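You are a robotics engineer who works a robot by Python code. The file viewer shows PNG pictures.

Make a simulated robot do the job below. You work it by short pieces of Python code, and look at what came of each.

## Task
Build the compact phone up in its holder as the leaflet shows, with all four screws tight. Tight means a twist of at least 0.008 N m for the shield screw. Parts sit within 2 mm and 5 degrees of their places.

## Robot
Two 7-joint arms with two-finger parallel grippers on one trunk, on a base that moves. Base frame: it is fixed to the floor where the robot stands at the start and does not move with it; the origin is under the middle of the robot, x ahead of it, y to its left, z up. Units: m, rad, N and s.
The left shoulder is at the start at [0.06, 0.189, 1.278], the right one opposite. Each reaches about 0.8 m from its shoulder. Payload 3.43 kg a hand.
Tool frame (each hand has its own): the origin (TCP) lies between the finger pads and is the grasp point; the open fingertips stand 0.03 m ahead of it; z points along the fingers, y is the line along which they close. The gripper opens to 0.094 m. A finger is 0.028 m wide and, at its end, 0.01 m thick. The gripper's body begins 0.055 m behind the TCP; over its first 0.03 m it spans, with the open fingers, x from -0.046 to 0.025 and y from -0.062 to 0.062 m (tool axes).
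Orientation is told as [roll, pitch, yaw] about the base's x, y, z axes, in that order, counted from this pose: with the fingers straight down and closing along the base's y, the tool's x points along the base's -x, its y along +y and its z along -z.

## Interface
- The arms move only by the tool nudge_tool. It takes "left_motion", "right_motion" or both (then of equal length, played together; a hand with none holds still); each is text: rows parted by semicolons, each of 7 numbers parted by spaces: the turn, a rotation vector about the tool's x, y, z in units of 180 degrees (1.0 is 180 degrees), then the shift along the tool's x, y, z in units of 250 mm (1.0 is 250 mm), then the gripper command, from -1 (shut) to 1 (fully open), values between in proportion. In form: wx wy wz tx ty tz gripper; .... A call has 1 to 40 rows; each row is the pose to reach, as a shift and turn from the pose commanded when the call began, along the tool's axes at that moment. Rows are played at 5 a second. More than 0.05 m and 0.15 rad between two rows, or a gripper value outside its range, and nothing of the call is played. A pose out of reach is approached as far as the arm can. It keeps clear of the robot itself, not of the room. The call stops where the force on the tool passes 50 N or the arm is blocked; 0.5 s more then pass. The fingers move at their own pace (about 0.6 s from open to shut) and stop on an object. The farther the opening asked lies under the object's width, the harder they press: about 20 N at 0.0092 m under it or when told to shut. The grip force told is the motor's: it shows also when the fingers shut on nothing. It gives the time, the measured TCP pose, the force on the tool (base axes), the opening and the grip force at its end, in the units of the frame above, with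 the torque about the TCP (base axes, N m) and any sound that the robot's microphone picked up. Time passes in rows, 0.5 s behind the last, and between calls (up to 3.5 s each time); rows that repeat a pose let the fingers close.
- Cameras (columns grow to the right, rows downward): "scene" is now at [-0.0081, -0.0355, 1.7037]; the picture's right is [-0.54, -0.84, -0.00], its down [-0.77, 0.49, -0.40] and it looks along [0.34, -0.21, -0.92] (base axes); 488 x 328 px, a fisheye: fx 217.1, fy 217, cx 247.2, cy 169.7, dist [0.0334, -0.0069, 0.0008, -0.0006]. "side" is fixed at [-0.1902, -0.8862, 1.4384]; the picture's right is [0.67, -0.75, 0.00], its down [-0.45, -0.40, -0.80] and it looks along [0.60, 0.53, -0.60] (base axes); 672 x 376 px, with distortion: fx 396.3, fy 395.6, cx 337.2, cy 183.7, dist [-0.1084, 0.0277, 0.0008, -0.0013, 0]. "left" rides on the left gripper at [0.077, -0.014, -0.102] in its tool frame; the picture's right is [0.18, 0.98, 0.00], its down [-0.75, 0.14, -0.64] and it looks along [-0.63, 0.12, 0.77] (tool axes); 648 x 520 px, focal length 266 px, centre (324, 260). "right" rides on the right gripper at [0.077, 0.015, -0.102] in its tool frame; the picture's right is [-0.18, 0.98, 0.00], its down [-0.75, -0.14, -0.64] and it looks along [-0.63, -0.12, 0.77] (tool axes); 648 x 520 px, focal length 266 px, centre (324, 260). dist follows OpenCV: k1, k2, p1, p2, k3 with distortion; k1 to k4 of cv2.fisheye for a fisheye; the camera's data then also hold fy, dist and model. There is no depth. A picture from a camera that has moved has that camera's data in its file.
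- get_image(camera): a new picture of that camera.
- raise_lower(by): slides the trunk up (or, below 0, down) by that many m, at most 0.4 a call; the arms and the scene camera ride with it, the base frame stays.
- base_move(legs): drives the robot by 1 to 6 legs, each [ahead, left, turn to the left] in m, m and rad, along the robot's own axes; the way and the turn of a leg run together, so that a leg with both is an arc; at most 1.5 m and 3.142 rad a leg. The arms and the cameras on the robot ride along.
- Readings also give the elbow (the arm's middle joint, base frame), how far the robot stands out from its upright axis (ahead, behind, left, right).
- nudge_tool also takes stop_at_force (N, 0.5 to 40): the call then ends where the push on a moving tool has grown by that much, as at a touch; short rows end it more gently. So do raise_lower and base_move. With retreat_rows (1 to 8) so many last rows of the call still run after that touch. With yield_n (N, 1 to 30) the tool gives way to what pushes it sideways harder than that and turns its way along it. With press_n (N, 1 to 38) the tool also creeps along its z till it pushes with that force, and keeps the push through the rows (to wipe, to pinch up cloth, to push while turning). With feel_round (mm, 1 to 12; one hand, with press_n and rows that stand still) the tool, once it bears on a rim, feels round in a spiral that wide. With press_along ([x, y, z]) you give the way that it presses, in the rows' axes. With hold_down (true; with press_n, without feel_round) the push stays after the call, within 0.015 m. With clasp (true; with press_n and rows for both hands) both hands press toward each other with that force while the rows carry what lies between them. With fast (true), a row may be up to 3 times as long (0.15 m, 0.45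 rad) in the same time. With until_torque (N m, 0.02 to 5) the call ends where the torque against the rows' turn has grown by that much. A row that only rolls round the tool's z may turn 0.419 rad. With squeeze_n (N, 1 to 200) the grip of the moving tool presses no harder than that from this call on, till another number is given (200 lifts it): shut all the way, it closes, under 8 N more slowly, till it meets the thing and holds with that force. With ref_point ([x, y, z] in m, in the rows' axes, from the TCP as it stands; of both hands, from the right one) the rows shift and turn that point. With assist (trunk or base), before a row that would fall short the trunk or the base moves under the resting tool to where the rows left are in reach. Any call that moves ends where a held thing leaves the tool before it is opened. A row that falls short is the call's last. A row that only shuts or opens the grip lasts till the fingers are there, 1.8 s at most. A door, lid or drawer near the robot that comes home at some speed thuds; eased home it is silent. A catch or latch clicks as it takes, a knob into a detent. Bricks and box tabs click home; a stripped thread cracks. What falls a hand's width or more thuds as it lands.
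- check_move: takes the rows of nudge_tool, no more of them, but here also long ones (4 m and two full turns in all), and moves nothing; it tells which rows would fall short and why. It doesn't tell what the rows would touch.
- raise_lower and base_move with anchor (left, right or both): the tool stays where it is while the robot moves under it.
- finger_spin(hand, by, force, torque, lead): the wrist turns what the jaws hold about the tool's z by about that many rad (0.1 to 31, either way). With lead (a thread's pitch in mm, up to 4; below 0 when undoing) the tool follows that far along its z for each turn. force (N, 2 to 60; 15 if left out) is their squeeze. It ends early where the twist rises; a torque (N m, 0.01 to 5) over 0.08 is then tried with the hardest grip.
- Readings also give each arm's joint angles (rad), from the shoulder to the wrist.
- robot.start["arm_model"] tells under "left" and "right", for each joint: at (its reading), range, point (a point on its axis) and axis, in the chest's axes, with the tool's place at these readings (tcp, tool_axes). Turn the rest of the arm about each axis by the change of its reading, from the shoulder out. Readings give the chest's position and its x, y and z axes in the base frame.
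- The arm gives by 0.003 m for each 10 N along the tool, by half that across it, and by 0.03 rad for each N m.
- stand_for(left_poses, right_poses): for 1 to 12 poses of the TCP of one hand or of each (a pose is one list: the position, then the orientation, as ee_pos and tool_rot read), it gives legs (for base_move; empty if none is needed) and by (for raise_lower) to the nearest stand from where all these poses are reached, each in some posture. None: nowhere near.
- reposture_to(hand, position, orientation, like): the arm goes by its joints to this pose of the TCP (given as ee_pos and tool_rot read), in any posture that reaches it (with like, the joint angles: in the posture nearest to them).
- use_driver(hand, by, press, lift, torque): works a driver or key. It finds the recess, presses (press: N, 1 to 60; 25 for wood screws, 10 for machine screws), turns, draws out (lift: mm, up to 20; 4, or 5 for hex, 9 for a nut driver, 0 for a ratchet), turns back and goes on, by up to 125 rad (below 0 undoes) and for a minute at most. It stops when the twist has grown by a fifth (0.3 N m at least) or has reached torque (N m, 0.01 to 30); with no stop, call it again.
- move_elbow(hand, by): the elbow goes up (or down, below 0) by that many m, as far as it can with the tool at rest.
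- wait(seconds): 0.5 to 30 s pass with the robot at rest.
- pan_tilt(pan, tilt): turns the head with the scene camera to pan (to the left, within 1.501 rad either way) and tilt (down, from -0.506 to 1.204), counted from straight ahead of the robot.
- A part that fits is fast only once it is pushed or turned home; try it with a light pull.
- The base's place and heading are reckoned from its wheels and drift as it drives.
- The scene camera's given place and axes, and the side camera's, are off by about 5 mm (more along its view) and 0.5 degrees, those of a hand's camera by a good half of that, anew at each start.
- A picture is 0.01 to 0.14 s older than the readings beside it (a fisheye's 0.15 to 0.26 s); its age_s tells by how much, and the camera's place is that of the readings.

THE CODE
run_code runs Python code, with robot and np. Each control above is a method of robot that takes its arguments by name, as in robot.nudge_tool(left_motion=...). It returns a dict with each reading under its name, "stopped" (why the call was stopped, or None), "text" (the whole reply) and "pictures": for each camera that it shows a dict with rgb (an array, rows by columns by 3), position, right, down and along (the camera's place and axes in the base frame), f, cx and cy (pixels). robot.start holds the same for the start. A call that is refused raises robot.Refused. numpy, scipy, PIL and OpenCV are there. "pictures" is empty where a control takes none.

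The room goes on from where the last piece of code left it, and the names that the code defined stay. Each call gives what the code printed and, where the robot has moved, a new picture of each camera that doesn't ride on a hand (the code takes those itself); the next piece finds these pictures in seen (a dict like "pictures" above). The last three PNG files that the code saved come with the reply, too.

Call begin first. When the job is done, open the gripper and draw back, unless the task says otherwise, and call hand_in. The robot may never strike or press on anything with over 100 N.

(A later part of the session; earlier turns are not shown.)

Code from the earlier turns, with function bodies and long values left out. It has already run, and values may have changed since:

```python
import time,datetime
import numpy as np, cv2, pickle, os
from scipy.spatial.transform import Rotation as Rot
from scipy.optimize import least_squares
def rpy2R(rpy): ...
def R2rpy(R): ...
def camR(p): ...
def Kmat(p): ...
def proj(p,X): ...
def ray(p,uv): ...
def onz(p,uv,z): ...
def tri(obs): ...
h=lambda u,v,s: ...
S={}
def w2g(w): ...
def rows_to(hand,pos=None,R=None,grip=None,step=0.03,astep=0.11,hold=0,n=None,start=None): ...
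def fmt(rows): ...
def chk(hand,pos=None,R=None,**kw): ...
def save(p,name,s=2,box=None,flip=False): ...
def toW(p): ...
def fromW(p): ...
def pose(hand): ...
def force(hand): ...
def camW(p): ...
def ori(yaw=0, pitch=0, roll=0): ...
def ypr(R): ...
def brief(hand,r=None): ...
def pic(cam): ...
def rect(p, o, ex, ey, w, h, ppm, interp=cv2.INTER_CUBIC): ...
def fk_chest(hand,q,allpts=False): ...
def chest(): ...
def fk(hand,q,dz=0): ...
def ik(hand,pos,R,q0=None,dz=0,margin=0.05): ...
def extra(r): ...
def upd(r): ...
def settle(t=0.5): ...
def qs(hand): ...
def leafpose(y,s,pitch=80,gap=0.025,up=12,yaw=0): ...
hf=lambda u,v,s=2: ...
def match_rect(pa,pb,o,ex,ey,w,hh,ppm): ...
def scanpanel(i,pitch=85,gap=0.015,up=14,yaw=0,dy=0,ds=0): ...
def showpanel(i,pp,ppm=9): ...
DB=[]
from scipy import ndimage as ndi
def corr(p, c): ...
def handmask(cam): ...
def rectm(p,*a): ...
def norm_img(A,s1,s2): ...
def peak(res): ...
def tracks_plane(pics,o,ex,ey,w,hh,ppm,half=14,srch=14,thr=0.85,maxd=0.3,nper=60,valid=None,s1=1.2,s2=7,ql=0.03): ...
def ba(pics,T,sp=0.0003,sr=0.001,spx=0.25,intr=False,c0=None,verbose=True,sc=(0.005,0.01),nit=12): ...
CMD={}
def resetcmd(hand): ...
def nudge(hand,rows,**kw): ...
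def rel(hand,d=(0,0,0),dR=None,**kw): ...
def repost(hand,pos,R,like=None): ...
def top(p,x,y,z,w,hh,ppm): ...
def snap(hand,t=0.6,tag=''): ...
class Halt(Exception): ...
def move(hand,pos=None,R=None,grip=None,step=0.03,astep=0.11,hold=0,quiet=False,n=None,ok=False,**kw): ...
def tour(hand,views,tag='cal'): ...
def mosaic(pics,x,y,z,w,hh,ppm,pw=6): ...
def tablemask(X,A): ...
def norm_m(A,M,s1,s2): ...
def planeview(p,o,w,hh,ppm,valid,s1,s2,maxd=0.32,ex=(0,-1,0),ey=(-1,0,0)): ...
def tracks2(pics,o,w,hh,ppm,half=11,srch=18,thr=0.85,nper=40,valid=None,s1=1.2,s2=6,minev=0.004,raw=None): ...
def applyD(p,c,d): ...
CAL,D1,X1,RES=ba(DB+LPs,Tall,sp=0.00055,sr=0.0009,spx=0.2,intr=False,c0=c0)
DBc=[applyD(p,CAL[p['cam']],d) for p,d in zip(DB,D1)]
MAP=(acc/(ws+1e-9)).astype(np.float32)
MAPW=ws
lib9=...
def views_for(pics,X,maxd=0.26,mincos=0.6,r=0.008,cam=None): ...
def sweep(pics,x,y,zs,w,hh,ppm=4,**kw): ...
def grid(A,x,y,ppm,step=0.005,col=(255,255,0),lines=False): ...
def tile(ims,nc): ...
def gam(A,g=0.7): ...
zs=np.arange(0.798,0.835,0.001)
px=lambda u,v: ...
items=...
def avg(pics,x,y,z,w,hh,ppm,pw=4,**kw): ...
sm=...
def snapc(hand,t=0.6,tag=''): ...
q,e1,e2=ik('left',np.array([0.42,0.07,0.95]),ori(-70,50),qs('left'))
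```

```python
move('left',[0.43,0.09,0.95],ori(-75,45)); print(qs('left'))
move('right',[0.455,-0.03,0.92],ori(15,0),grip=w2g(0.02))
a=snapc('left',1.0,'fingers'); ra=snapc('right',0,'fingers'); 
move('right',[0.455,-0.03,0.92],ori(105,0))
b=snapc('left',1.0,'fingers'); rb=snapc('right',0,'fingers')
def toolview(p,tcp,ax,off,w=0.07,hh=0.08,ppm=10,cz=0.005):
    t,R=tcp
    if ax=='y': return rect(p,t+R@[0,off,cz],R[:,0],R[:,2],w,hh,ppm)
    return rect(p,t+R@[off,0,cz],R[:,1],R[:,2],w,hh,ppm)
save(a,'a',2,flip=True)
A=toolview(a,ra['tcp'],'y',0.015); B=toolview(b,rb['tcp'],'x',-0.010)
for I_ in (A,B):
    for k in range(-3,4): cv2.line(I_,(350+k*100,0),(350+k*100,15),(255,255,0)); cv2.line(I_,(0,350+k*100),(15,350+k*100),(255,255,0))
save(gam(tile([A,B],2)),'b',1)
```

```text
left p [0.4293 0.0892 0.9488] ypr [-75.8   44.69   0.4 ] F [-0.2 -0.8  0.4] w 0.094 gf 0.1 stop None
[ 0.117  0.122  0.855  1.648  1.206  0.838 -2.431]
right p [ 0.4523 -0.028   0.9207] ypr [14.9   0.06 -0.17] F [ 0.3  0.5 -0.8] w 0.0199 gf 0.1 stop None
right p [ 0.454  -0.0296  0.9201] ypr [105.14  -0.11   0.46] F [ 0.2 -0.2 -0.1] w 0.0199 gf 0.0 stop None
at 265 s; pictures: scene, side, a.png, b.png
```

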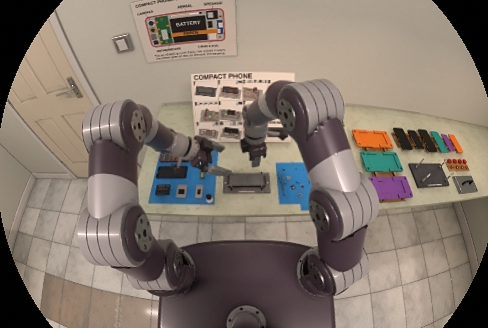

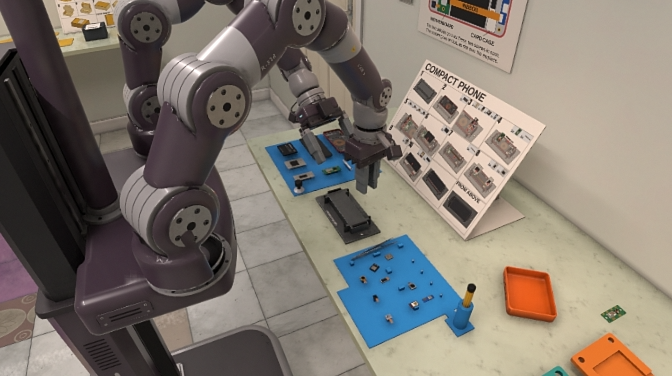

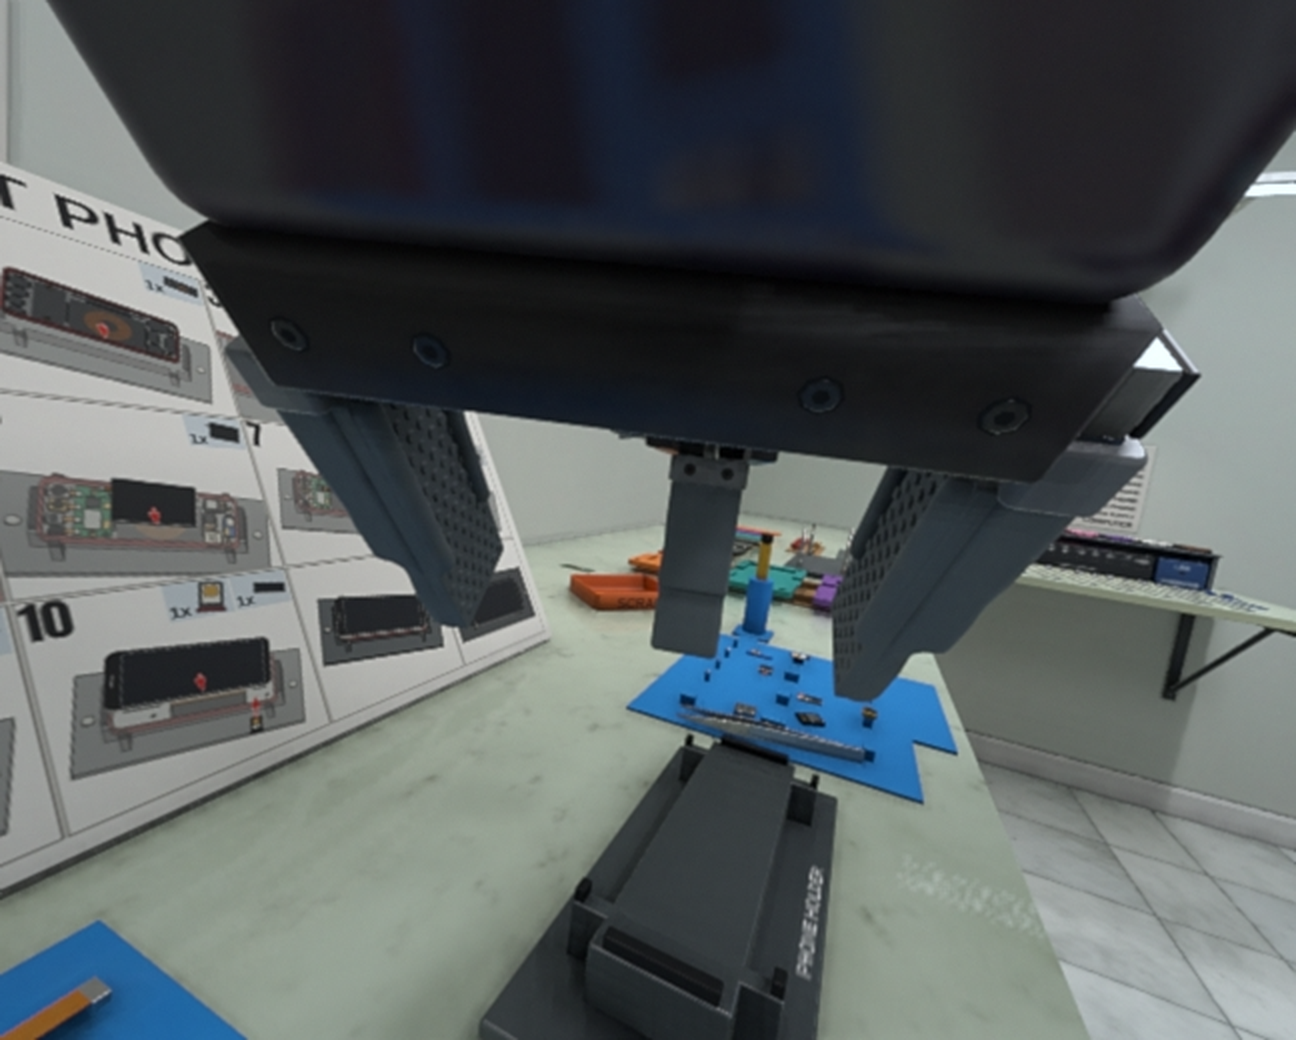

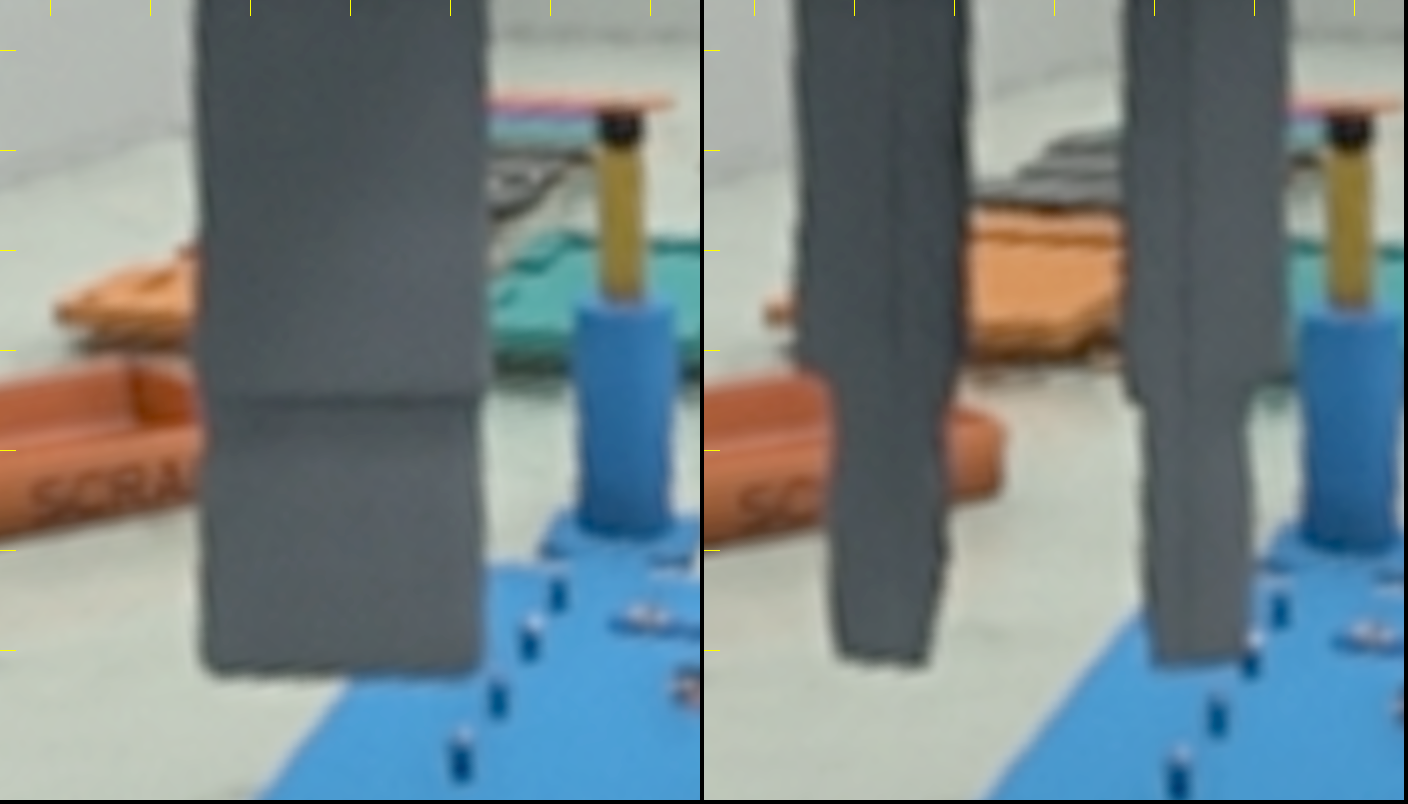

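```python
lib10=r'''
def vis(p,X,r,mask=None):
    X=np.atleast_2d(X); o=np.array([[r,r,0],[-r,r,0],[r,-r,0],[-r,-r,0],[0,0,0]])
    uv=proj(p,X[:,None]+o).round().astype(int); ok=((uv>=0).all(2)&(uv[...,0]<648)&(uv[...,1]<520)).all(1)
    uv=np.clip(uv,0,[647,519]); m=handmask(p['cam']) if mask is None else mask
    d=p['position']-X; n=np.linalg.norm(d,axis=1)
    return ok&m[uv[...,1],uv[...,0]].all(1)&(n<0.33)&(d[:,2]/n>0.45)
def samp(p,X,interp=cv2.INTER_CUBIC):
    uv=proj(p,X).astype(np.float32); sh=uv.shape[:-1]; uv=uv.reshape(-1,sh[-1],2)
    if 'rgbf' not in p: p['rgbf']=p['rgb'].astype(np.float32)
    return cv2.remap(p['rgbf'],uv[...,0],uv[...,1],interp).reshape(*sh,3)
def mat_edge(p,X,n,L=0.004,srch=0.003):
    # X on the mat's outline, n outward normal; returns observed point
    z=0.800 if (p['position']-X)@n>0 else ZMAT
    X=np.array([X[0],X[1],z]); t=np.array([-n[1],n[0],0]); s=np.arange(-srch-0.002,srch+0.002+1e-6,0.0001)
    A=samp(p,X+np.linspace(-L,L,13)[:,None,None]*t+s[None,:,None]*n); a=A.mean(0)
    if A[...,0].std(0).max()>9: return None
    i0,i1=a[:8].mean(0),a[-8:].mean(0)
    if not(i0[2]>1.7*i0[0] and i1[0]>1.5*i0[0] and i1[2]<1.08*i1[1] and i1[1]>70): return None
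    g=ndi.gaussian_filter1d(a[:,0],3,order=1); k=int(np.argmax(g))
    if k<15 or k>len(s)-16: return None
    d=s[k]+0.0001*0.5*(g[k-1]-g[k+1])/(g[k-1]+g[k+1]-2*g[k])
    return X,d
def patch_img(p,X,half,ppm,kind):
    w=(2*half+1+0.01)/ppm/1000
    if kind=='marble':
        G,M,_=planeview(p,X,w,w,ppm,tablemask,1.2,6,maxd=1); return G,M
    a=top(p,X[0],X[1],X[2],w,w,ppm).astype(np.float32); a=cv2.GaussianBlur(a,(0,0),1.0); m=cv2.GaussianBlur(a,(0,0),6)
    return (a-m)/(m.mean(2,keepdims=True)+20),None
def make_patch(pics,X,size,ppm=4,name='',**kw):
    half=int(size*1000*ppm/2); X=np.array(X,float); V=views_for(pics,X,r=size/2,**kw)
    G=np.mean([patch_img(p,X,half+8,ppm,'p')[0] for p in V],0)[8:-8,8:-8]
    return dict(X=X,T=G.astype(np.float32),ppm=ppm,half=half,kind='p',name=name)
def match_patch(p,L,srch=0.0025,thr=0.8):
    s=int(np.ceil(srch*1000*L['ppm'])); G,M=patch_img(p,L['X'],L['half']+s+4,L['ppm'],L['kind']); G=G[4:-4,4:-4]
    pk=peak(cv2.matchTemplate(np.ascontiguousarray(G),L['T'],cv2.TM_CCOEFF_NORMED))
    if not pk or pk[1]<thr: return None
    if M is not None:
        x,y=np.round(pk[0]).astype(int)+4
        if not M[y+2:y+2*L['half']-1,x+2:x+2*L['half']-1].all(): return None
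    d=(pk[0]-s)/L['ppm']/1000
    return np.array([-d[1],-d[0],0]),pk[1]
def fingermask(p):
    # free part of the picture for the present opening
    m=np.ones((1040,1296),np.uint8)
    poly=[(0,0),(1296,0),(1240,10),(1110,240),(1070,380),(1010,400),(330,480),(220,460),(225,300),(45,0)] if p['cam']=='right' else [(0,0),(1296,0),(1296,150),(1210,380),(1160,470),(1050,495),(265,400),(215,355),(170,230),(35,0)]
    cv2.fillPoly(m,[np.array(poly,np.int32)],0); m=cv2.resize(m[::-1,::-1].copy(),(648,520),interpolation=cv2.INTER_NEAREST)
    t,R=p.get('tcpv',p['tcp']); w=p['w']/2
    for sg in(-1,1):
        pts=[[x,sg*y,z] for x in(-.016,.016) for (y,z) in((w-.002,.034),(w+.012,.034),(w+.017,.004),(w-.004,.004),(w-.004,-.055),(w+.022,-.055))]
        cv2.fillConvexPoly(m,cv2.convexHull(proj(p,t+np.array(pts)@R.T).astype(np.int32)),0)
    m[:3]=0;m[-3:]=0;m[:,:3]=0;m[:,-3:]=0
    return m
def rectm(p,*a):
    q=dict(p); q['rgb']=p['mask'] if 'mask' in p else handmask(p['cam']); return rect(q,*a,interp=cv2.INTER_NEAREST)
def localize(p0,verbose=True,lms=None,edges=True):
    c=CAL[p0['cam']]; d=np.zeros(6); lms=LM if lms is None else lms
    p0=dict(p0); p0['rgbf']=p0['rgb'].astype(np.float32); p0['mask']=fingermask(corr(p0,c))
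    for it,srch in enumerate((0.003,0.0012)):
        p=applyD(p0,c,d); XS=[];UV=[];NS=[];SG=[];names=[]
        Xs=np.array([L['X'] for L in lms]); ok=vis(p,Xs,0.004,p0['mask'])
        for L,o in zip(lms,ok):
            if not o: continue
            m=match_patch(p,L,srch)
            if m is None: continue
            uv=proj(p,L['X']+m[0]); sg=0.16 if L['kind']=='marble' else 0.12
            for n in((1,0),(0,1)): XS.append(L['X']);UV.append(uv);NS.append(n);SG.append(sg);names.append(L['name'])
        if edges:
            ok=vis(p,np.array([e[0] for e in EDG]),0.005,p0['mask'])
            for (X,n),o in zip(EDG,ok):
                if not o: continue
                m=mat_edge(p,X,n,srch=srch)
                if m is None: continue
                Y=m[0]+m[1]*n; uv=proj(p,Y); t=proj(p,Y+np.array([-n[1],n[0],0])*1e-3)-uv; t/=np.linalg.norm(t)
                XS.append(m[0]);UV.append(uv);NS.append((-t[1],t[0]));SG.append(0.25);names.append('edge')
        if len(XS)<4: 
            print('  localize: too few',len(XS)); p['sd']=np.ones(3)*0.55e-3; p['d']=d; return p
        XS,UV,NS,SG=map(np.array,(XS,UV,NS,SG)); pr_=np.array([.55]*3+[.75]*3)
        rf=lambda x:((proj(applyD(p0,c,x*1e-3),XS)-UV)*NS).sum(1)/SG
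        x=d*1e3
        for k in range(8):
            r=rf(x); J=np.stack([(rf(x+np.eye(6)[i]*1e-3)-r)/1e-3 for i in range(6)],1)
            w=1/(1+(r/(8,5,3,2,2,2,2,2)[k if it==0 else max(k,2)])**2); H=J.T@(J*w[:,None])+np.diag(1/pr_**2)
            x=x-np.linalg.solve(H,J.T@(w*r)+x/pr_**2)
        d=x*1e-3
    p=applyD(p0,c,d); p['sd']=np.sqrt(np.diag(np.linalg.inv(H)))[:3]*1e-3; p['d']=d; p['res']=(names,r*SG)
    if verbose: print('  loc',p0['cam'],p0.get('id'),'n',len(XS),'med %.2f'%np.median(np.abs(r*SG)),'d',np.round(d*1e3,2),'sd',np.round(p['sd']*1e3,2),'tcp',np.round(p['tcpv'][0]*1e3,2),ypr(p['tcpv'][1]))
    return p
LOC={}
def look(hand,t=0.6,tag='',verbose=True,**kw):
    p=localize(snap(hand,t,tag),verbose,**kw); LOC[p['id']]=p; return p
'''
open('lib10.py','w').write(lib10); exec(lib10)
ZMAT=0.802
# marble landmarks
H,W=MAP.shape; yy=-(np.arange(W)-(W-1)/2)/2000; xx=0.45-(np.arange(H)-(H-1)/2)/2000
valid=(MAPW>0.05).astype(np.uint8)
for x0,x1,y0,y1 in [(0.370,0.472,-0.096,0.096),(0.32,0.597,0.113,0.395),(0.29,0.522,-0.345,-0.113),(0.2,0.7,0.45,0.6)]:
    valid[np.ix_((xx>x0)&(xx<x1),(yy>y0)&(yy<y1))]=0
vm=cv2.erode(valid,np.ones((17,17),np.uint8),borderValue=0)
cs=cv2.goodFeaturesToTrack(MAP,500,0.004,11,mask=vm,blockSize=9)[:,0].astype(int)
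LM=[]
for x,y in cs:
    tp=MAP[y-9:y+10,x-9:x+10]
    if tp.shape==(19,19) and tp.std()>0.005: LM.append(dict(X=np.array([xx[y],yy[x],0.8]),T=tp.copy(),ppm=2,half=9,kind='marble',name='marble'))
print(len(LM))
# mat outline
ed={'Rl':(1,-0.1225,1,0.335,0.51),'Rb':(0,0.5135,1,-0.33,-0.13),'Rr':(1,-0.3365,-1,0.31,0.455),'Rf1':(0,0.3285,-1,-0.195,-0.13),'Rf2':(0,0.301,-1,-0.33,-0.21),'Lr':(1,0.1195,-1,0.365,0.58),'Lf':(0,0.3255,-1,0.15,0.375),'Ll':(1,0.385,1,0.335,0.58),'Lb':(0,0.5895,1,0.13,0.23)}
EDG=[]
for nme,(ax,val,sg,a,b) in ed.items():
    n=np.zeros(3); n[ax]=sg; rows=[]
    for s in np.arange(a,b,0.012):
        X=np.zeros(3); X[ax]=val; X[1-ax]=s; X[2]=0.801
        for p in DBc:
            if vis(p,X,0.005)[0]:
                m=mat_edge(p,X,n,srch=0.004)
                if m: dd=p['position']-X; rows.append((s,m[1]*sg+val,(dd@n)/dd[2]))
    rows=np.array(rows)
    if len(rows)<8: print(nme,len(rows)); continue
    A=np.c_[np.ones(len(rows)),rows[:,0]-(a+b)/2,np.minimum(rows[:,2],0)*sg,np.maximum(rows[:,2],0)*sg]
    co=least_squares(lambda c:(A@c-rows[:,1])*1e4,[val,0,0,0],loss='soft_l1').x
    print(nme,len(rows),co*1e3,'mad mm',np.median(np.abs(A@co-rows[:,1]))*1e3)
```

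```text
353
Rl 219 [-121.0986   -0.171     0.1337   -0.8315] mad mm 0.03787385934593546
Rb 157 [513.7502   0.2128   0.0809   0.    ] mad mm 0.038500896134219253
Rr 74 [-335.9504    0.4637   -0.0462    0.    ] mad mm 0.025859734887029306
Rf1 60 [328.8303  -0.3956   0.277   -0.7338] mad mm 0.06541415714617083
Rf2 39 [300.8068   0.5001  -0.514    0.    ] mad mm 0.021355742766848707
Lr 313 [118.7276  -0.1551  -0.0605  -0.7777] mad mm 0.03936199478364599
Lf 102 [328.8377  -1.1656  -0.1216   0.    ] mad mm 0.049785631139331876
Ll 54 [383.8265  -0.6889   0.177    0.    ] mad mm 0.06036123998659493
Lb 41 [588.7838  -0.5591  -0.0088   0.    ] mad mm 0.06474647953391699
at 265 s; pictures: none, as the robot has not moved
```

```python
lib10=lib10.replace("z=0.800 if (p['position']-X)@n>0","z=0.8008 if (p['position']-X)@n>0"); open('lib10.py','w').write(lib10); exec(lib10)
vals={'Rl':-121.10,'Rb':513.75,'Rr':-335.95,'Rf1':328.80,'Rf2':300.85,'Lr':118.73,'Lf':328.84,'Ll':383.80,'Lb':588.78}
EDG=[]
for nme,(ax,val,sg,a,b) in ed.items():
    n=np.zeros(3); n[ax]=sg
    for s in np.arange(a,b,0.014):
        X=np.zeros(3); X[ax]=vals[nme]/1e3; X[1-ax]=s; X[2]=0.801; EDG.append((X,n))
LM=[L for L in LM if L['kind']=='marble']+[make_patch(DBc,[0.3812,y,0.80607],0.008,name='text') for y in (-0.024,-0.012,0,0.012,0.022)]
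t0=time.time(); df=[]
for p,d in zip(DB[:52],D1):
    q=localize(p,False); LOC[p['id']]=q; df.append(np.r_[(q['d']-d)*1e3,q['sd']*1e3,len(q.get('res',[[]])[0])])
df=np.array(df); print(np.round(df,2)); print(time.time()-t0)
```

```text
[[  0.05   0.02   0.09   0.     0.29   0.15   0.03   0.05   0.02 129.  ]
 [ -0.08   0.07   0.07  -0.24  -0.51  -0.08   0.05   0.06   0.02 112.  ]
 [ -0.07   0.08  -0.     0.03  -0.35  -0.25   0.06   0.05   0.05 127.  ]
 [ -0.01   0.05   0.02  -0.31  -0.2    0.16   0.05   0.04   0.04 174.  ]
 [  0.03  -0.02   0.03  -0.01   0.29   0.11   0.04   0.04   0.04 125.  ]
 [  0.02  -0.06   0.01   0.3   -0.24   0.01   0.05   0.06   0.02 118.  ]
 [ -0.04   0.08   0.04  -0.31  -0.03  -0.2    0.05   0.07   0.02 103.  ]
 [ -0.07  -0.14   0.08   0.52  -0.47   0.9    0.06   0.05   0.05 105.  ]
 [ -0.13  -0.01  -0.05   0.08  -0.61  -0.2    0.05   0.04   0.05 135.  ]
 [ -0.02   0.03   0.06  -0.35   0.13  -0.06   0.05   0.05   0.04 162.  ]
 [  0.05   0.01   0.01  -0.05   0.51   0.05   0.05   0.05   0.05 133.  ]
 [  0.07  -0.06   0.04   0.05   0.63  -0.41   0.06   0.05   0.05 104.  ]
 [  0.04   0.01  -0.09  -0.17  -0.37  -0.26   0.03   0.05   0.04 141.  ]
 [  0.06   0.04   0.07  -0.4    0.66   0.28   0.05   0.04   0.04 129.  ]
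 [  0.07  -0.02   0.06   0.17   0.64   0.18   0.05   0.05   0.04 139.  ]
 [ -0.    -0.     0.04   0.07   0.07  -0.01   0.05   0.04   0.04 141.  ]
 [ -0.03   0.05   0.04  -0.42   0.02  -0.08   0.04   0.04   0.03 152.  ]
 [ -0.04  -0.02  -0.01  -0.04  -0.22  -0.01   0.04   0.04   0.03 162.  ]
 [ -0.05  -0.04  -0.02   0.44  -0.39   0.01   0.04   0.03   0.03 211.  ]
 [ -0.06   0.03  -0.05   0.23  -0.72  -0.05   0.04   0.04   0.03 192.  ]
 [ -0.05   0.04   0.02   0.07  -0.29  -0.2    0.04   0.04   0.03 178.  ]
 [ -0.05   0.01  -0.02   0.04  -0.38  -0.23   0.04   0.04   0.03 181.  ]
 [  0.05   0.07   0.04  -0.24   0.27  -0.04   0.04   0.06   0.03 108.  ]
 [ -0.03   0.05   0.06  -0.15  -0.27   0.04   0.04   0.07   0.03 102.  ]
 [ -0.04   0.03   0.02  -0.04   0.02  -0.03   0.03   0.03   0.02 236.  ]
 [ -0.02   0.11   0.05  -0.21  -0.11   0.05   0.04   0.04   0.02 186.  ]
 [ -0.14   0.08   0.13  -0.17  -0.22  -0.01   0.05   0.06   0.03 141.  ]
 [ -0.05  -0.08  -0.1    0.26  -0.55   0.62   0.06   0.08   0.06  94.  ]
 [  0.     0.05  -0.12   0.39  -0.2    0.23   0.06   0.05   0.05 138.  ]
 [ -0.09  -0.02   0.03  -0.08  -0.35   0.09   0.05   0.05   0.06 128.  ]
 [ -0.05  -0.03   0.01   0.23  -0.27   0.05   0.05   0.05   0.04 125.  ]
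 [  0.01  -0.03   0.05   0.24   0.02  -0.27   0.05   0.04   0.03 173.  ]
 [  0.14   0.02   0.01  -0.05   0.97  -0.57   0.06   0.04   0.07  86.  ]
 [ -0.02  -0.03   0.03   0.09   0.08  -0.12   0.04   0.05   0.04 152.  ]
 [ -0.02  -0.02  -0.06   0.35  -0.32   0.2    0.07   0.06   0.06  91.  ]
 [  0.1    0.05  -0.08  -0.2    0.16  -0.25   0.07   0.08   0.04 127.  ]
 [  0.01   0.01   0.01   0.2   -0.19   0.29   0.05   0.08   0.04  78.  ]
 [  0.05   0.01  -0.04   0.67  -0.37   0.58   0.1    0.07   0.04  53.  ]
 [ -0.1   -0.02  -0.01   0.16   0.08  -0.36   0.11   0.07   0.05  37.  ]
 [  0.05  -0.15   0.11   0.92   0.56   0.48   0.07   0.07   0.06  60.  ]
 [  0.09  -0.05  -0.16  -0.98   0.12  -0.25   0.07   0.05   0.08 110.  ]
 [  0.12  -0.02  -0.15  -0.42   0.17   0.03   0.11   0.11   0.06  49.  ]
 [  0.01  -0.02   0.05   0.01   0.23   0.06   0.05   0.04   0.03 171.  ]
 [ -0.06  -0.06  -0.06   0.28  -0.56   0.22   0.04   0.04   0.04 127.  ]
 [ -0.08   0.02   0.05  -0.1   -0.57  -0.05   0.04   0.03   0.05 149.  ]
 [  0.05   0.01   0.    -0.29   0.41   0.21   0.04   0.03   0.03 138.  ]
 [  0.02   0.09  -0.12  -0.31  -0.26  -0.23   0.05   0.04   0.04 115.  ]
 [ -0.02   0.03   0.04  -0.13  -0.05   0.48   0.04   0.03   0.03 164.  ]
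 [ -0.06   0.01  -0.    -0.17  -0.43  -0.08   0.05   0.04   0.03 148.  ]
 [ -0.1    0.01  -0.02  -0.05  -0.62   0.11   0.05   0.05   0.04 126.  ]
 [ -0.14  -0.    -0.04  -0.49  -0.38   0.57   0.08   0.07   0.1   62.  ]
 [ -0.01   0.14   0.11  -1.09   0.05  -0.45   0.09   0.11   0.05  85.  ]]
20.838377237319946
at 265 s; pictures: none, as the robot has not moved
```

```python
move('left',[0.43,0.22,0.95],ori(0,0)); print(qs('left'))
move('right',[0.43,-0.03,0.90],ori(0,0),grip=w2g(0.03))
prev=None
for d in [(0,0,0),(0,0,0),(0.0003,0,0),(0.0003,0,0),(-0.0003,0,0),(0,0.0003,0),(0,0.0003,0),(0,-0.0003,0),(0,0,-0.0003),(0,0,-0.001),(0,0,-0.003),(0,0,-0.01),(0.001,0,0),(0,0.001,0),(0,0,0),(0,0,0.01)]:
    rel('right',d,quiet=True); p=look('right',0.5,verbose=False); t=p['tcpv'][0]
    print(np.array(d)*1e3,'vis-cmd',np.round((t-CMD['right'][0])*1e3,2),'read-cmd',np.round((p['tcp'][0]-CMD['right'][0])*1e3,2),ypr(p['tcpv'][1]),S['chest position'],qs('right'))
```

```text
left p [0.4294 0.2189 0.9491] ypr [-0.17  0.06  0.23] F [ 0.5 -0.1  0.1] w 0.094 gf 0.0 stop None
[ 0.077  0.365  0.281  1.852 -0.009  0.641 -0.07 ]
right p [ 0.4296 -0.0298  0.8994] ypr [-0.11 -0.17 -0.11] F [ 1.   0.2 -0.8] w 0.0298 gf 0.1 stop None
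[0. 0. 0.] vis-cmd [-0.31 -0.22 -1.17] read-cmd [-0.37 -0.16 -0.4 ] [ 0.19 -0.27 -0.23] [-0.0233, -0.251, 1.0954] [-0.403  0.518  0.353  1.674 -0.002  0.599  0.4  ]
[0. 0. 0.] vis-cmd [-0.32 -0.24 -1.21] read-cmd [-0.37 -0.16 -0.4 ] [ 0.18 -0.26 -0.22] [-0.0233, -0.251, 1.0954] [-0.403  0.518  0.353  1.674 -0.002  0.599  0.4  ]
[0.3 0.  0. ] vis-cmd [-0.58 -0.32 -1.2 ] read-cmd [-0.67 -0.16 -0.4 ] [ 0.18 -0.26 -0.23] [-0.0233, -0.251, 1.0954] [-0.403  0.518  0.353  1.674 -0.002  0.599  0.4  ]
[0.3 0.  0. ] vis-cmd [-0.48 -0.6  -1.16] read-cmd [ 0.79  0.06 -1.  ] [ 0.16 -0.34 -0.15] [-0.0233, -0.251, 1.0954] [-0.401  0.52   0.353  1.672 -0.002  0.602  0.398]
[-0.3  0.   0. ] vis-cmd [-0.2  -0.17 -0.98] read-cmd [ 1.11  0.5  -0.8 ] [ 0.16 -0.33 -0.15] [-0.0233, -0.251, 1.0954] [-0.401  0.52   0.351  1.67  -0.002  0.602  0.4  ]
[0.  0.3 0. ] vis-cmd [ 0.98 -1.21 -0.84] read-cmd [ 1.16 -0.65 -0.6 ] [ 0.2  -0.29 -0.22] [-0.0233, -0.251, 1.0954] [-0.403  0.52   0.351  1.67  -0.002  0.604  0.4  ]
[0.  0.3 0. ] vis-cmd [ 1.02 -1.51 -0.85] read-cmd [ 1.16 -0.95 -0.6 ] [ 0.19 -0.3  -0.22] [-0.0233, -0.251, 1.0954] [-0.403  0.52   0.351  1.67  -0.002  0.604  0.4  ]
[ 0.  -0.3  0. ] vis-cmd [ 1.01 -1.22 -0.86] read-cmd [ 1.16 -0.65 -0.6 ] [ 0.2  -0.3  -0.22] [-0.0233, -0.251, 1.0954] [-0.403  0.52   0.351  1.67  -0.002  0.604  0.4  ]
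[ 0.   0.  -0.3] vis-cmd [ 0.12  0.8  -0.61] read-cmd [-0.35  1.31 -1.3 ] [ 0.15 -0.31 -0.12] [-0.0233, -0.251, 1.0954] [-0.405  0.52   0.353  1.674 -0.002  0.599  0.403]
[ 0.  0. -1.] vis-cmd [0.02 0.77 0.36] read-cmd [-0.44  1.27 -0.3 ] [ 0.15 -0.32 -0.12] [-0.0233, -0.251, 1.0954] [-0.405  0.52   0.353  1.674 -0.002  0.599  0.403]
[ 0.  0. -3.] vis-cmd [-0.36  0.05  1.18] read-cmd [-0.86  0.22  0.7 ] [ 0.08 -0.29 -0.14] [-0.0233, -0.251, 1.0954] [-0.405  0.524  0.356  1.672 -0.002  0.592  0.401]
[  0.   0. -10.] vis-cmd [ 1.75 -0.18  0.55] read-cmd [0.51 0.59 0.3 ] [ 0.14 -0.29 -0.18] [-0.0233, -0.251, 1.0954] [-0.405  0.543  0.367  1.667 -0.002  0.569  0.401]
[1. 0. 0.] vis-cmd [-0.1  -0.07  0.15] read-cmd [-0.18 -0.14 -0.1 ] [ 0.16 -0.32 -0.06] [-0.0233, -0.251, 1.0954] [-0.403  0.548  0.365  1.66  -0.002  0.572  0.4  ]
[0. 1. 0.] vis-cmd [-1.2  -1.35 -0.41] read-cmd [-0.41 -0.59 -0.5 ] [ 0.22 -0.28 -0.1 ] [-0.0233, -0.251, 1.0954] [-0.405  0.55   0.367  1.658 -0.002  0.571  0.401]
[0. 0. 0.] vis-cmd [-1.2  -1.35 -0.4 ] read-cmd [-0.41 -0.59 -0.5 ] [ 0.22 -0.28 -0.1 ] [-0.0233, -0.251, 1.0954] [-0.405  0.55   0.367  1.658 -0.002  0.571  0.401]
[ 0.  0. 10.] vis-cmd [-1.26 -0.32 -0.23] read-cmd [-0.79 -0.97 -1.  ] [ 0.23 -0.19 -0.05] [-0.0234, -0.251, 1.0954] [-0.405  0.525  0.36   1.67  -0.002  0.59   0.403]
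at 288 s; pictures: scene, side
```

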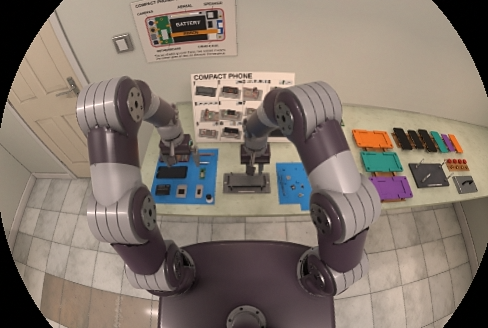

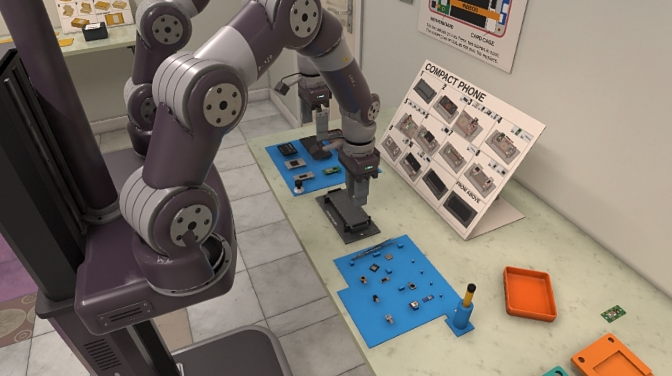

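```python
def rep(tag,hand='right',t=0.5):
    p=look(hand,t,verbose=False); t=p['tcpv'][0]
    print(tag,'vis',np.round(t*1e3,2),'v-c',np.round((t-CMD[hand][0])*1e3,2),'r-v',np.round((p['tcp'][0]-t)*1e3,2),ypr(p['tcpv'][1]),S['chest position'][2],qs(hand)); return p
def trunk(by,**kw):
    r=upd(robot.raise_lower(by=float(by),**kw))
    for hd in CMD: CMD[hd]=(CMD[hd][0]+[0,0,by],CMD[hd][1])
    return r
rep('start')
for by in (-0.0003,-0.001,-0.003,-0.01,0.002,0.0123):
    try: trunk(by); rep('trunk %.4f'%by)
    except robot.Refused as e: print('refused',by,e)
for i in range(16):
    rel('right',np.array([-0.39,0.92,0])*0.00015,quiet=True); rep('lat %d'%i,t=0)
```

```text
start vis [430.   -29.07 895.46] v-c [-1.3  -0.37 -0.24] r-v [ 0.51 -0.61 -0.76] [ 0.23 -0.32 -0.03] 1.0954 [-0.405  0.525  0.36   1.67  -0.002  0.59   0.401]
trunk -0.0003 vis [429.99 -29.07 895.33] v-c [-1.31 -0.37 -0.07] r-v [ 0.51 -0.6  -0.73] [ 0.23 -0.3  -0.04] 1.0948 [-0.405  0.529  0.349  1.677 -0.002  0.59   0.401]
trunk -0.0010 vis [429.49 -28.03 893.98] v-c [-1.81  0.67 -0.42] r-v [-0.4  -0.4   0.02] [ 0.1  -0.26 -0.07] 1.0949 [-0.407  0.529  0.347  1.677 -0.002  0.592  0.403]
trunk -0.0030 vis [429.27 -30.11 891.65] v-c [-2.03 -1.41  0.25] r-v [-0.66  0.05  0.15] [ 0.16 -0.3  -0.14] 1.0917 [-0.405  0.534  0.339  1.686 -0.002  0.586  0.401]
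trunk -0.0100 vis [428.88 -29.05 880.52] v-c [-2.42 -0.35 -0.88] r-v [ 0.43 -1.37 -1.02] [ 0.16 -0.28 -0.08] 1.0811 [-0.405  0.539  0.328  1.691 -0.002  0.586  0.401]
trunk 0.0020 vis [427.63 -29.94 881.95] v-c [-3.67 -1.24 -1.45] r-v [ 1.14 -0.49  0.45] [ 0.19 -0.28 -0.13] 1.0811 [-0.407  0.534  0.326  1.693 -0.002  0.592  0.403]
trunk 0.0123 vis [428.93 -29.75 895.65] v-c [-2.37 -1.05 -0.05] r-v [ 0.51  1.03 -0.15] [ 0.15 -0.26 -0.14] 1.0942 [-0.407  0.534  0.339  1.682 -0.002  0.59   0.403]
lat 0 vis [428.27 -31.28 896.56] v-c [-2.97 -2.72  0.86] r-v [ 1.56  1.42 -0.66] [ 0.03 -0.36 -0.09] 1.0942 [-0.407  0.532  0.337  1.682 -0.002  0.592  0.403]
lat 1 vis [428.35 -30.5  896.14] v-c [-2.84 -2.08  0.44] r-v [ 1.53  0.77 -0.24] [ 0.03 -0.36 -0.11] 1.0942 [-0.407  0.532  0.337  1.682 -0.002  0.592  0.403]
lat 2 vis [429.44 -28.61 894.64] v-c [-1.69 -0.33 -1.06] r-v [ 0.19  0.96 -0.14] [ 0.16 -0.29 -0.15] 1.0942 [-0.408  0.534  0.339  1.682 -0.002  0.59   0.405]
lat 3 vis [429.13 -27.44 894.13] v-c [-1.94  0.7  -1.57] r-v [ 0.24 -0.87  0.47] [ 0.18 -0.25 -0.19] 1.0942 [-0.407  0.534  0.339  1.684  0.     0.59   0.403]
lat 4 vis [429.17 -27.58 894.08] v-c [-1.83  0.43 -1.62] r-v [ 0.29 -0.69  0.52] [ 0.19 -0.25 -0.17] 1.0942 [-0.407  0.534  0.339  1.684 -0.002  0.59   0.403]
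lat 5 vis [429.16 -27.55 894.16] v-c [-1.78  0.32 -1.54] r-v [ 0.3  -0.72  0.54] [ 0.18 -0.24 -0.18] 1.0942 [-0.407  0.534  0.339  1.684 -0.002  0.59   0.403]
lat 6 vis [428.87 -29.46 896.16] v-c [-2.02 -1.72  0.46] r-v [-1.3   1.02 -0.46] [ 0.05 -0.26 -0.19] 1.0942 [-0.408  0.531  0.339  1.688 -0.002  0.588  0.407]
lat 7 vis [427.98 -29.15 896.34] v-c [-2.85 -1.56  0.64] r-v [-0.41  0.71 -0.64] [ 0.17 -0.27 -0.13] 1.0942 [-0.408  0.531  0.339  1.686 -0.002  0.588  0.405]
lat 8 vis [428.06 -29.17 896.27] v-c [-2.72 -1.71  0.57] r-v [-0.48  0.73 -0.57] [ 0.17 -0.27 -0.14] 1.0942 [-0.408  0.531  0.339  1.686 -0.002  0.588  0.405]
lat 9 vis [428.12 -29.21 896.26] v-c [-2.59 -1.89  0.56] r-v [-0.55  0.76 -0.56] [ 0.19 -0.28 -0.13] 1.0942 [-0.408  0.531  0.339  1.686 -0.002  0.588  0.405]
lat 10 vis [427.97 -29.26 896.31] v-c [-2.68 -2.08  0.61] r-v [-0.52  0.33 -0.41] [ 0.17 -0.26 -0.13] 1.0942 [-0.408  0.531  0.339  1.688  0.     0.588  0.405]
lat 11 vis [427.94 -29.61 896.44] v-c [-2.66 -2.56  0.74] r-v [-0.49  0.68 -0.54] [ 0.18 -0.26 -0.14] 1.0942 [-0.408  0.531  0.34   1.688 -0.002  0.588  0.405]
lat 12 vis [427.87 -29.46 896.47] v-c [-2.67 -2.56  0.77] r-v [-0.52  1.03 -0.47] [ 0.16 -0.26 -0.14] 1.0942 [-0.408  0.531  0.339  1.688 -0.002  0.588  0.407]
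lat 13 vis [427.85 -28.25 894.86] v-c [-2.63 -1.48 -0.84] r-v [ 0.15  0.32 -0.06] [ 0.17 -0.3  -0.14] 1.0942 [-0.412  0.531  0.339  1.686 -0.002  0.588  0.408]
lat 14 vis [427.71 -27.66 894.89] v-c [-2.71 -1.03 -0.81] r-v [ 0.21 -0.08 -0.39] [ 0.15 -0.28 -0.14] 1.0942 [-0.412  0.532  0.34   1.686 -0.002  0.586  0.408]
lat 15 vis [427.76 -27.83 894.86] v-c [-2.61 -1.34 -0.84] r-v [ 0.21 -0.   -0.36] [ 0.16 -0.27 -0.14] 1.0942 [-0.412  0.532  0.34   1.686 -0.002  0.586  0.408]
at 302 s; pictures: scene, side
```

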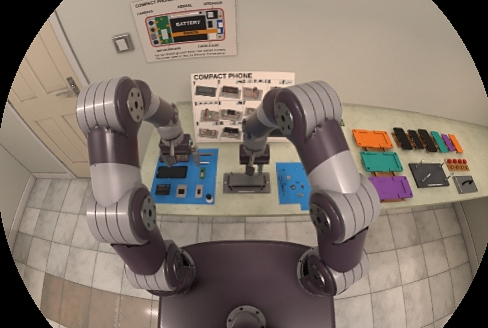

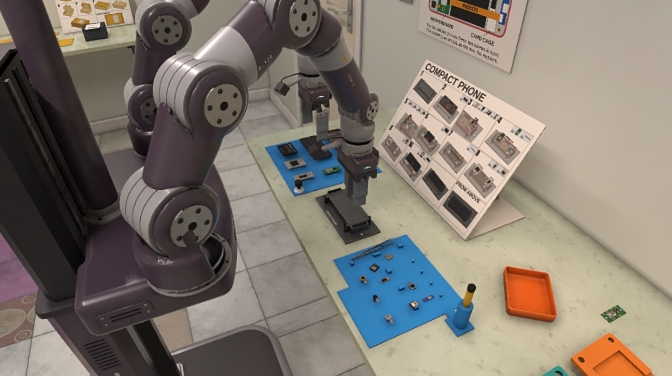

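```python
HE={}
for cam in('left','right'):
    ps=[p for p in DB if p['cam']==cam]
    t=np.array([p['tcp'][1].T@(p['position']-p['tcp'][0]) for p in ps]); Rr=Rot.from_matrix([p['tcp'][1].T@camR(p) for p in ps]); m=Rr.mean()
    print(cam,len(ps),t.mean(0)*1e3,t.std(0)*1e3,(Rr*m.inv()).as_rotvec().std(0)*1e3); print(m.as_matrix().T)
    HE[cam]=(t.mean(0),m.as_matrix())
def tcp_from_cam(p):
    c=CAL[p['cam']]; t,Rh=HE[p['cam']]; t2=t+Rh@c[:3]; Rh2=Rh@Rot.from_rotvec(c[3:6]).as_matrix()
    R=camR(p)@Rh2.T
    return p['position']-R@t2,R
for i in range(len(DB)-39,len(DB)):
    p=LOC[i]; t,R=tcp_from_cam(p); print(i,np.round(t*1e3,2),'v-c',np.round((t-p['cmd'][0])*1e3,2),ypr(R),p['q'])
```

```text
left 20 [  76.8247  -14.7504 -101.6194] [0.9648 0.8117 0.7397] [1.276  1.4138 1.065 ]
[[ 0.1843  0.9829  0.0003]
 [-0.7534  0.1415 -0.6421]
 [-0.6312  0.1181  0.7666]]
right 75 [  77.2136   14.8922 -101.3506] [0.7891 0.8201 0.6738] [1.191  1.1523 1.1789]
[[-0.1847  0.9828  0.0002]
 [-0.7534 -0.1415 -0.6421]
 [-0.631  -0.1188  0.7666]]
56 [429.93 -30.3  899.29] v-c [-0.07 -0.3  -0.71] [ 0.13 -0.28 -0.12] [-0.403  0.518  0.353  1.674 -0.002  0.599  0.4  ]
57 [429.92 -30.31 899.26] v-c [-0.08 -0.31 -0.74] [ 0.12 -0.28 -0.11] [-0.403  0.518  0.353  1.674 -0.002  0.599  0.4  ]
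58 [429.93 -30.3  899.26] v-c [-0.37 -0.3  -0.74] [ 0.12 -0.27 -0.12] [-0.403  0.518  0.353  1.674 -0.002  0.599  0.4  ]
59 [430.75 -30.75 899.49] v-c [ 0.15 -0.75 -0.51] [ 0.13 -0.24 -0.15] [-0.401  0.52   0.353  1.672 -0.002  0.602  0.398]
60 [430.7  -30.23 899.67] v-c [ 0.4  -0.23 -0.33] [ 0.13 -0.23 -0.15] [-0.401  0.52   0.351  1.67  -0.002  0.602  0.4  ]
61 [430.7  -29.78 899.87] v-c [ 0.4  -0.08 -0.13] [ 0.13 -0.27 -0.13] [-0.403  0.52   0.351  1.67  -0.002  0.604  0.4  ]
62 [430.74 -29.78 899.86] v-c [ 0.44 -0.38 -0.14] [ 0.13 -0.28 -0.13] [-0.403  0.52   0.351  1.67  -0.002  0.604  0.4  ]
63 [430.73 -29.79 899.85] v-c [ 0.43 -0.09 -0.15] [ 0.13 -0.28 -0.13] [-0.403  0.52   0.351  1.67  -0.002  0.604  0.4  ]
64 [429.63 -29.25 899.09] v-c [-0.67  0.45 -0.61] [ 0.13 -0.25 -0.15] [-0.405  0.52   0.353  1.674 -0.002  0.599  0.403]
65 [429.61 -29.24 899.05] v-c [-0.69  0.46  0.35] [ 0.13 -0.26 -0.16] [-0.405  0.52   0.353  1.674 -0.002  0.599  0.403]
66 [429.66 -29.76 896.26] v-c [-0.64 -0.06  0.56] [ 0.14 -0.31 -0.13] [-0.405  0.524  0.356  1.672 -0.002  0.592  0.401]
67 [429.24 -29.63 886.49] v-c [-1.06  0.07  0.79] [ 0.12 -0.25 -0.12] [-0.405  0.543  0.367  1.667 -0.002  0.569  0.401]
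68 [431.02 -29.67 885.89] v-c [-0.28  0.03  0.19] [ 0.12 -0.24 -0.15] [-0.403  0.548  0.365  1.66  -0.002  0.572  0.4  ]
69 [431.06 -29.17 885.01] v-c [-0.24 -0.47 -0.69] [ 0.11 -0.27 -0.13] [-0.405  0.55   0.367  1.658 -0.002  0.571  0.401]
70 [431.06 -29.17 885.03] v-c [-0.24 -0.47 -0.67] [ 0.11 -0.26 -0.14] [-0.405  0.55   0.367  1.658 -0.002  0.571  0.401]
71 [429.48 -29.39 895.26] v-c [-1.82 -0.69 -0.44] [ 0.12 -0.25 -0.15] [-0.405  0.525  0.36   1.67  -0.002  0.59   0.403]
72 [429.43 -29.45 895.24] v-c [-1.87 -0.75 -0.46] [ 0.13 -0.27 -0.14] [-0.405  0.525  0.36   1.67  -0.002  0.59   0.401]
73 [429.42 -29.45 895.2 ] v-c [-1.88 -0.75 -0.2 ] [ 0.12 -0.26 -0.15] [-0.405  0.529  0.349  1.677 -0.002  0.59   0.401]
74 [429.38 -28.91 894.36] v-c [-1.92 -0.21 -0.04] [ 0.12 -0.28 -0.15] [-0.407  0.529  0.347  1.677 -0.002  0.592  0.403]
75 [429.08 -29.76 890.99] v-c [-2.22 -1.06 -0.41] [ 0.13 -0.27 -0.11] [-0.405  0.534  0.339  1.686 -0.002  0.586  0.401]
76 [429.29 -29.59 880.81] v-c [-2.01 -0.89 -0.59] [ 0.12 -0.29 -0.11] [-0.405  0.539  0.328  1.691 -0.002  0.586  0.401]
77 [429.12 -29.07 882.99] v-c [-2.18 -0.37 -0.41] [ 0.12 -0.24 -0.14] [-0.407  0.534  0.326  1.693 -0.002  0.592  0.403]
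78 [429.65 -29.16 895.28] v-c [-1.65 -0.46 -0.42] [ 0.14 -0.2  -0.15] [-0.407  0.534  0.339  1.682 -0.002  0.59   0.403]
79 [429.6  -29.51 896.39] v-c [-1.65 -0.94  0.69] [ 0.13 -0.27 -0.12] [-0.407  0.532  0.337  1.682 -0.002  0.592  0.403]
80 [429.62 -28.84 895.96] v-c [-1.56 -0.42  0.26] [ 0.14 -0.27 -0.14] [-0.407  0.532  0.337  1.682 -0.002  0.592  0.403]
81 [429.5  -28.55 895.2 ] v-c [-1.63 -0.26 -0.5 ] [ 0.13 -0.31 -0.12] [-0.408  0.534  0.339  1.682 -0.002  0.59   0.405]
82 [429.41 -28.95 895.24] v-c [-1.66 -0.8  -0.46] [ 0.13 -0.3  -0.11] [-0.407  0.534  0.339  1.684  0.     0.59   0.403]
83 [429.41 -29.01 895.29] v-c [-1.6  -1.   -0.41] [ 0.13 -0.3  -0.1 ] [-0.407  0.534  0.339  1.684 -0.002  0.59   0.403]
84 [429.4  -28.98 895.28] v-c [-1.55 -1.1  -0.42] [ 0.13 -0.29 -0.11] [-0.407  0.534  0.339  1.684 -0.002  0.59   0.403]
85 [429.07 -28.83 895.31] v-c [-1.82 -1.1  -0.39] [ 0.12 -0.3  -0.12] [-0.408  0.531  0.339  1.688 -0.002  0.588  0.407]
86 [428.26 -28.46 895.47] v-c [-2.57 -0.86 -0.23] [ 0.13 -0.31 -0.12] [-0.408  0.531  0.339  1.686 -0.002  0.588  0.405]
87 [428.34 -28.47 895.4 ] v-c [-2.44 -1.02 -0.3 ] [ 0.14 -0.31 -0.12] [-0.408  0.531  0.339  1.686 -0.002  0.588  0.405]
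88 [428.4  -28.51 895.39] v-c [-2.31 -1.19 -0.31] [ 0.15 -0.33 -0.11] [-0.408  0.531  0.339  1.686 -0.002  0.588  0.405]
89 [428.31 -28.64 895.45] v-c [-2.35 -1.45 -0.25] [ 0.15 -0.3  -0.11] [-0.408  0.531  0.339  1.688  0.     0.588  0.405]
90 [428.26 -29.   895.57] v-c [-2.34 -1.96 -0.13] [ 0.15 -0.31 -0.12] [-0.408  0.531  0.34   1.688 -0.002  0.588  0.405]
91 [428.19 -28.87 895.61] v-c [-2.35 -1.97 -0.09] [ 0.13 -0.31 -0.13] [-0.408  0.531  0.339  1.688 -0.002  0.588  0.407]
92 [427.97 -27.86 895.02] v-c [-2.51 -1.09 -0.68] [ 0.14 -0.32 -0.13] [-0.412  0.531  0.339  1.686 -0.002  0.588  0.408]
93 [427.86 -27.36 895.04] v-c [-2.56 -0.73 -0.66] [ 0.13 -0.31 -0.13] [-0.412  0.532  0.34   1.686 -0.002  0.586  0.408]
94 [427.86 -27.43 895.01] v-c [-2.5  -0.94 -0.69] [ 0.13 -0.31 -0.13] [-0.412  0.532  0.34   1.686 -0.002  0.586  0.408]
at 302 s; pictures: none, as the robot has not moved
```

```python
# true hand-eye from both kinds of reading
Rn=np.array([[-0.1845,0.9828,0.0],[-0.7534,-0.1415,-0.6421],[-0.6311,-0.1185,0.7666]])
NOM={'right':(np.array([77.1,14.6,-101.5])/1e3,Rn.T),'left':(np.array([77.1,-14.6,-101.5])/1e3,(Rn*[[-1,1,-1],[1,-1,1],[1,-1,1]]).T)}
HET={}
for cam in('left','right'):
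    t,Rh=NOM[cam]; u,s,vt=np.linalg.svd(Rh); Rh=u@vt; c=CAL[cam]
    tA=t+Rh@c[:3]; RA=Rh@Rot.from_rotvec(c[3:6]).as_matrix()
    ps=[LOC[i] for i in range(52) if LOC[i]['cam']==cam]
    tB=np.mean([p['tcp'][1].T@(p['position']-p['tcp'][0]) for p in ps],0); RB=Rot.from_matrix([p['tcp'][1].T@camR(p) for p in ps]).mean()
    print(cam,tA*1e3,tB*1e3,(RB*Rot.from_matrix(RA).inv()).as_rotvec()*1e3)
    HET[cam]=((tA+tB)/2,Rot.from_matrix([RA,RB.as_matrix()]).mean().as_matrix())
lib11=r'''
def tcp_from_cam(p):
    t2,Rh2=HET[p['cam']]; R=camR(p)@Rh2.T
    return p['position']-R@t2,R
def applyD(p,c,d):
    q=corr(p,c); R=Rot.from_rotvec(d[3:]).as_matrix(); t=p['tcp'][0]
    q['position']=t+R@(q['position']-t)+d[:3]
    for k in('right','down','along'): q[k]=R@q[k]
    q['tcpv']=tcp_from_cam(q)
    return q
'''
open('lib11.py','w').write(lib11); exec(lib11)
for p in LOC.values(): p['tcpv']=tcp_from_cam(p)
DBc=[LOC[i] for i in range(52)]
zs=np.arange(0.804,0.845,0.001)
for n,(x,y,w,hh) in {'bed-front':(0.398,0,0.03,0.008),'postFR':(0.389,-0.058,0.012,0.012),'postFL':(0.389,0.056,0.012,0.012),'postBR':(0.450,-0.058,0.012,0.012),'postBL':(0.450,0.056,0.012,0.012),'stopR':(0.42,-0.069,0.01,0.03),'stopL':(0.42,0.068,0.01,0.03)}.items(): print(n,sweep(DBc,x,y,zs,w,hh))
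save(tile([grid(gam(avg(DBc,0.419,-0.001,z,0.17,0.085,9,r=0.03,mincos=0.85),0.6),0.419,-0.001,9) for z in (0.822,0.828)],1),'a',1)
```

```text
left [ 71.9838 -12.5053 -98.1992] [ 71.7172 -12.5969 -98.3763] [ 0.4294 -0.3978  0.0975]
right [  77.9787   16.9669 -103.1051] [  78.1956   17.0587 -102.9711] [ 0.5302  0.0547 -0.3605]
bed-front (np.float64(0.82315), np.float32(0.68), 25)
postFR (np.float64(0.82472), np.float32(0.44), 30)
postFL (np.float64(0.82697), np.float32(0.49), 23)
postBR (np.float64(0.82776), np.float32(0.53), 24)
postBL (np.float64(0.82798), np.float32(0.59), 24)
stopR (np.float64(0.82761), np.float32(0.66), 23)
stopL (np.float64(0.82757), np.float32(0.6), 21)
at 302 s; pictures: a.png
```

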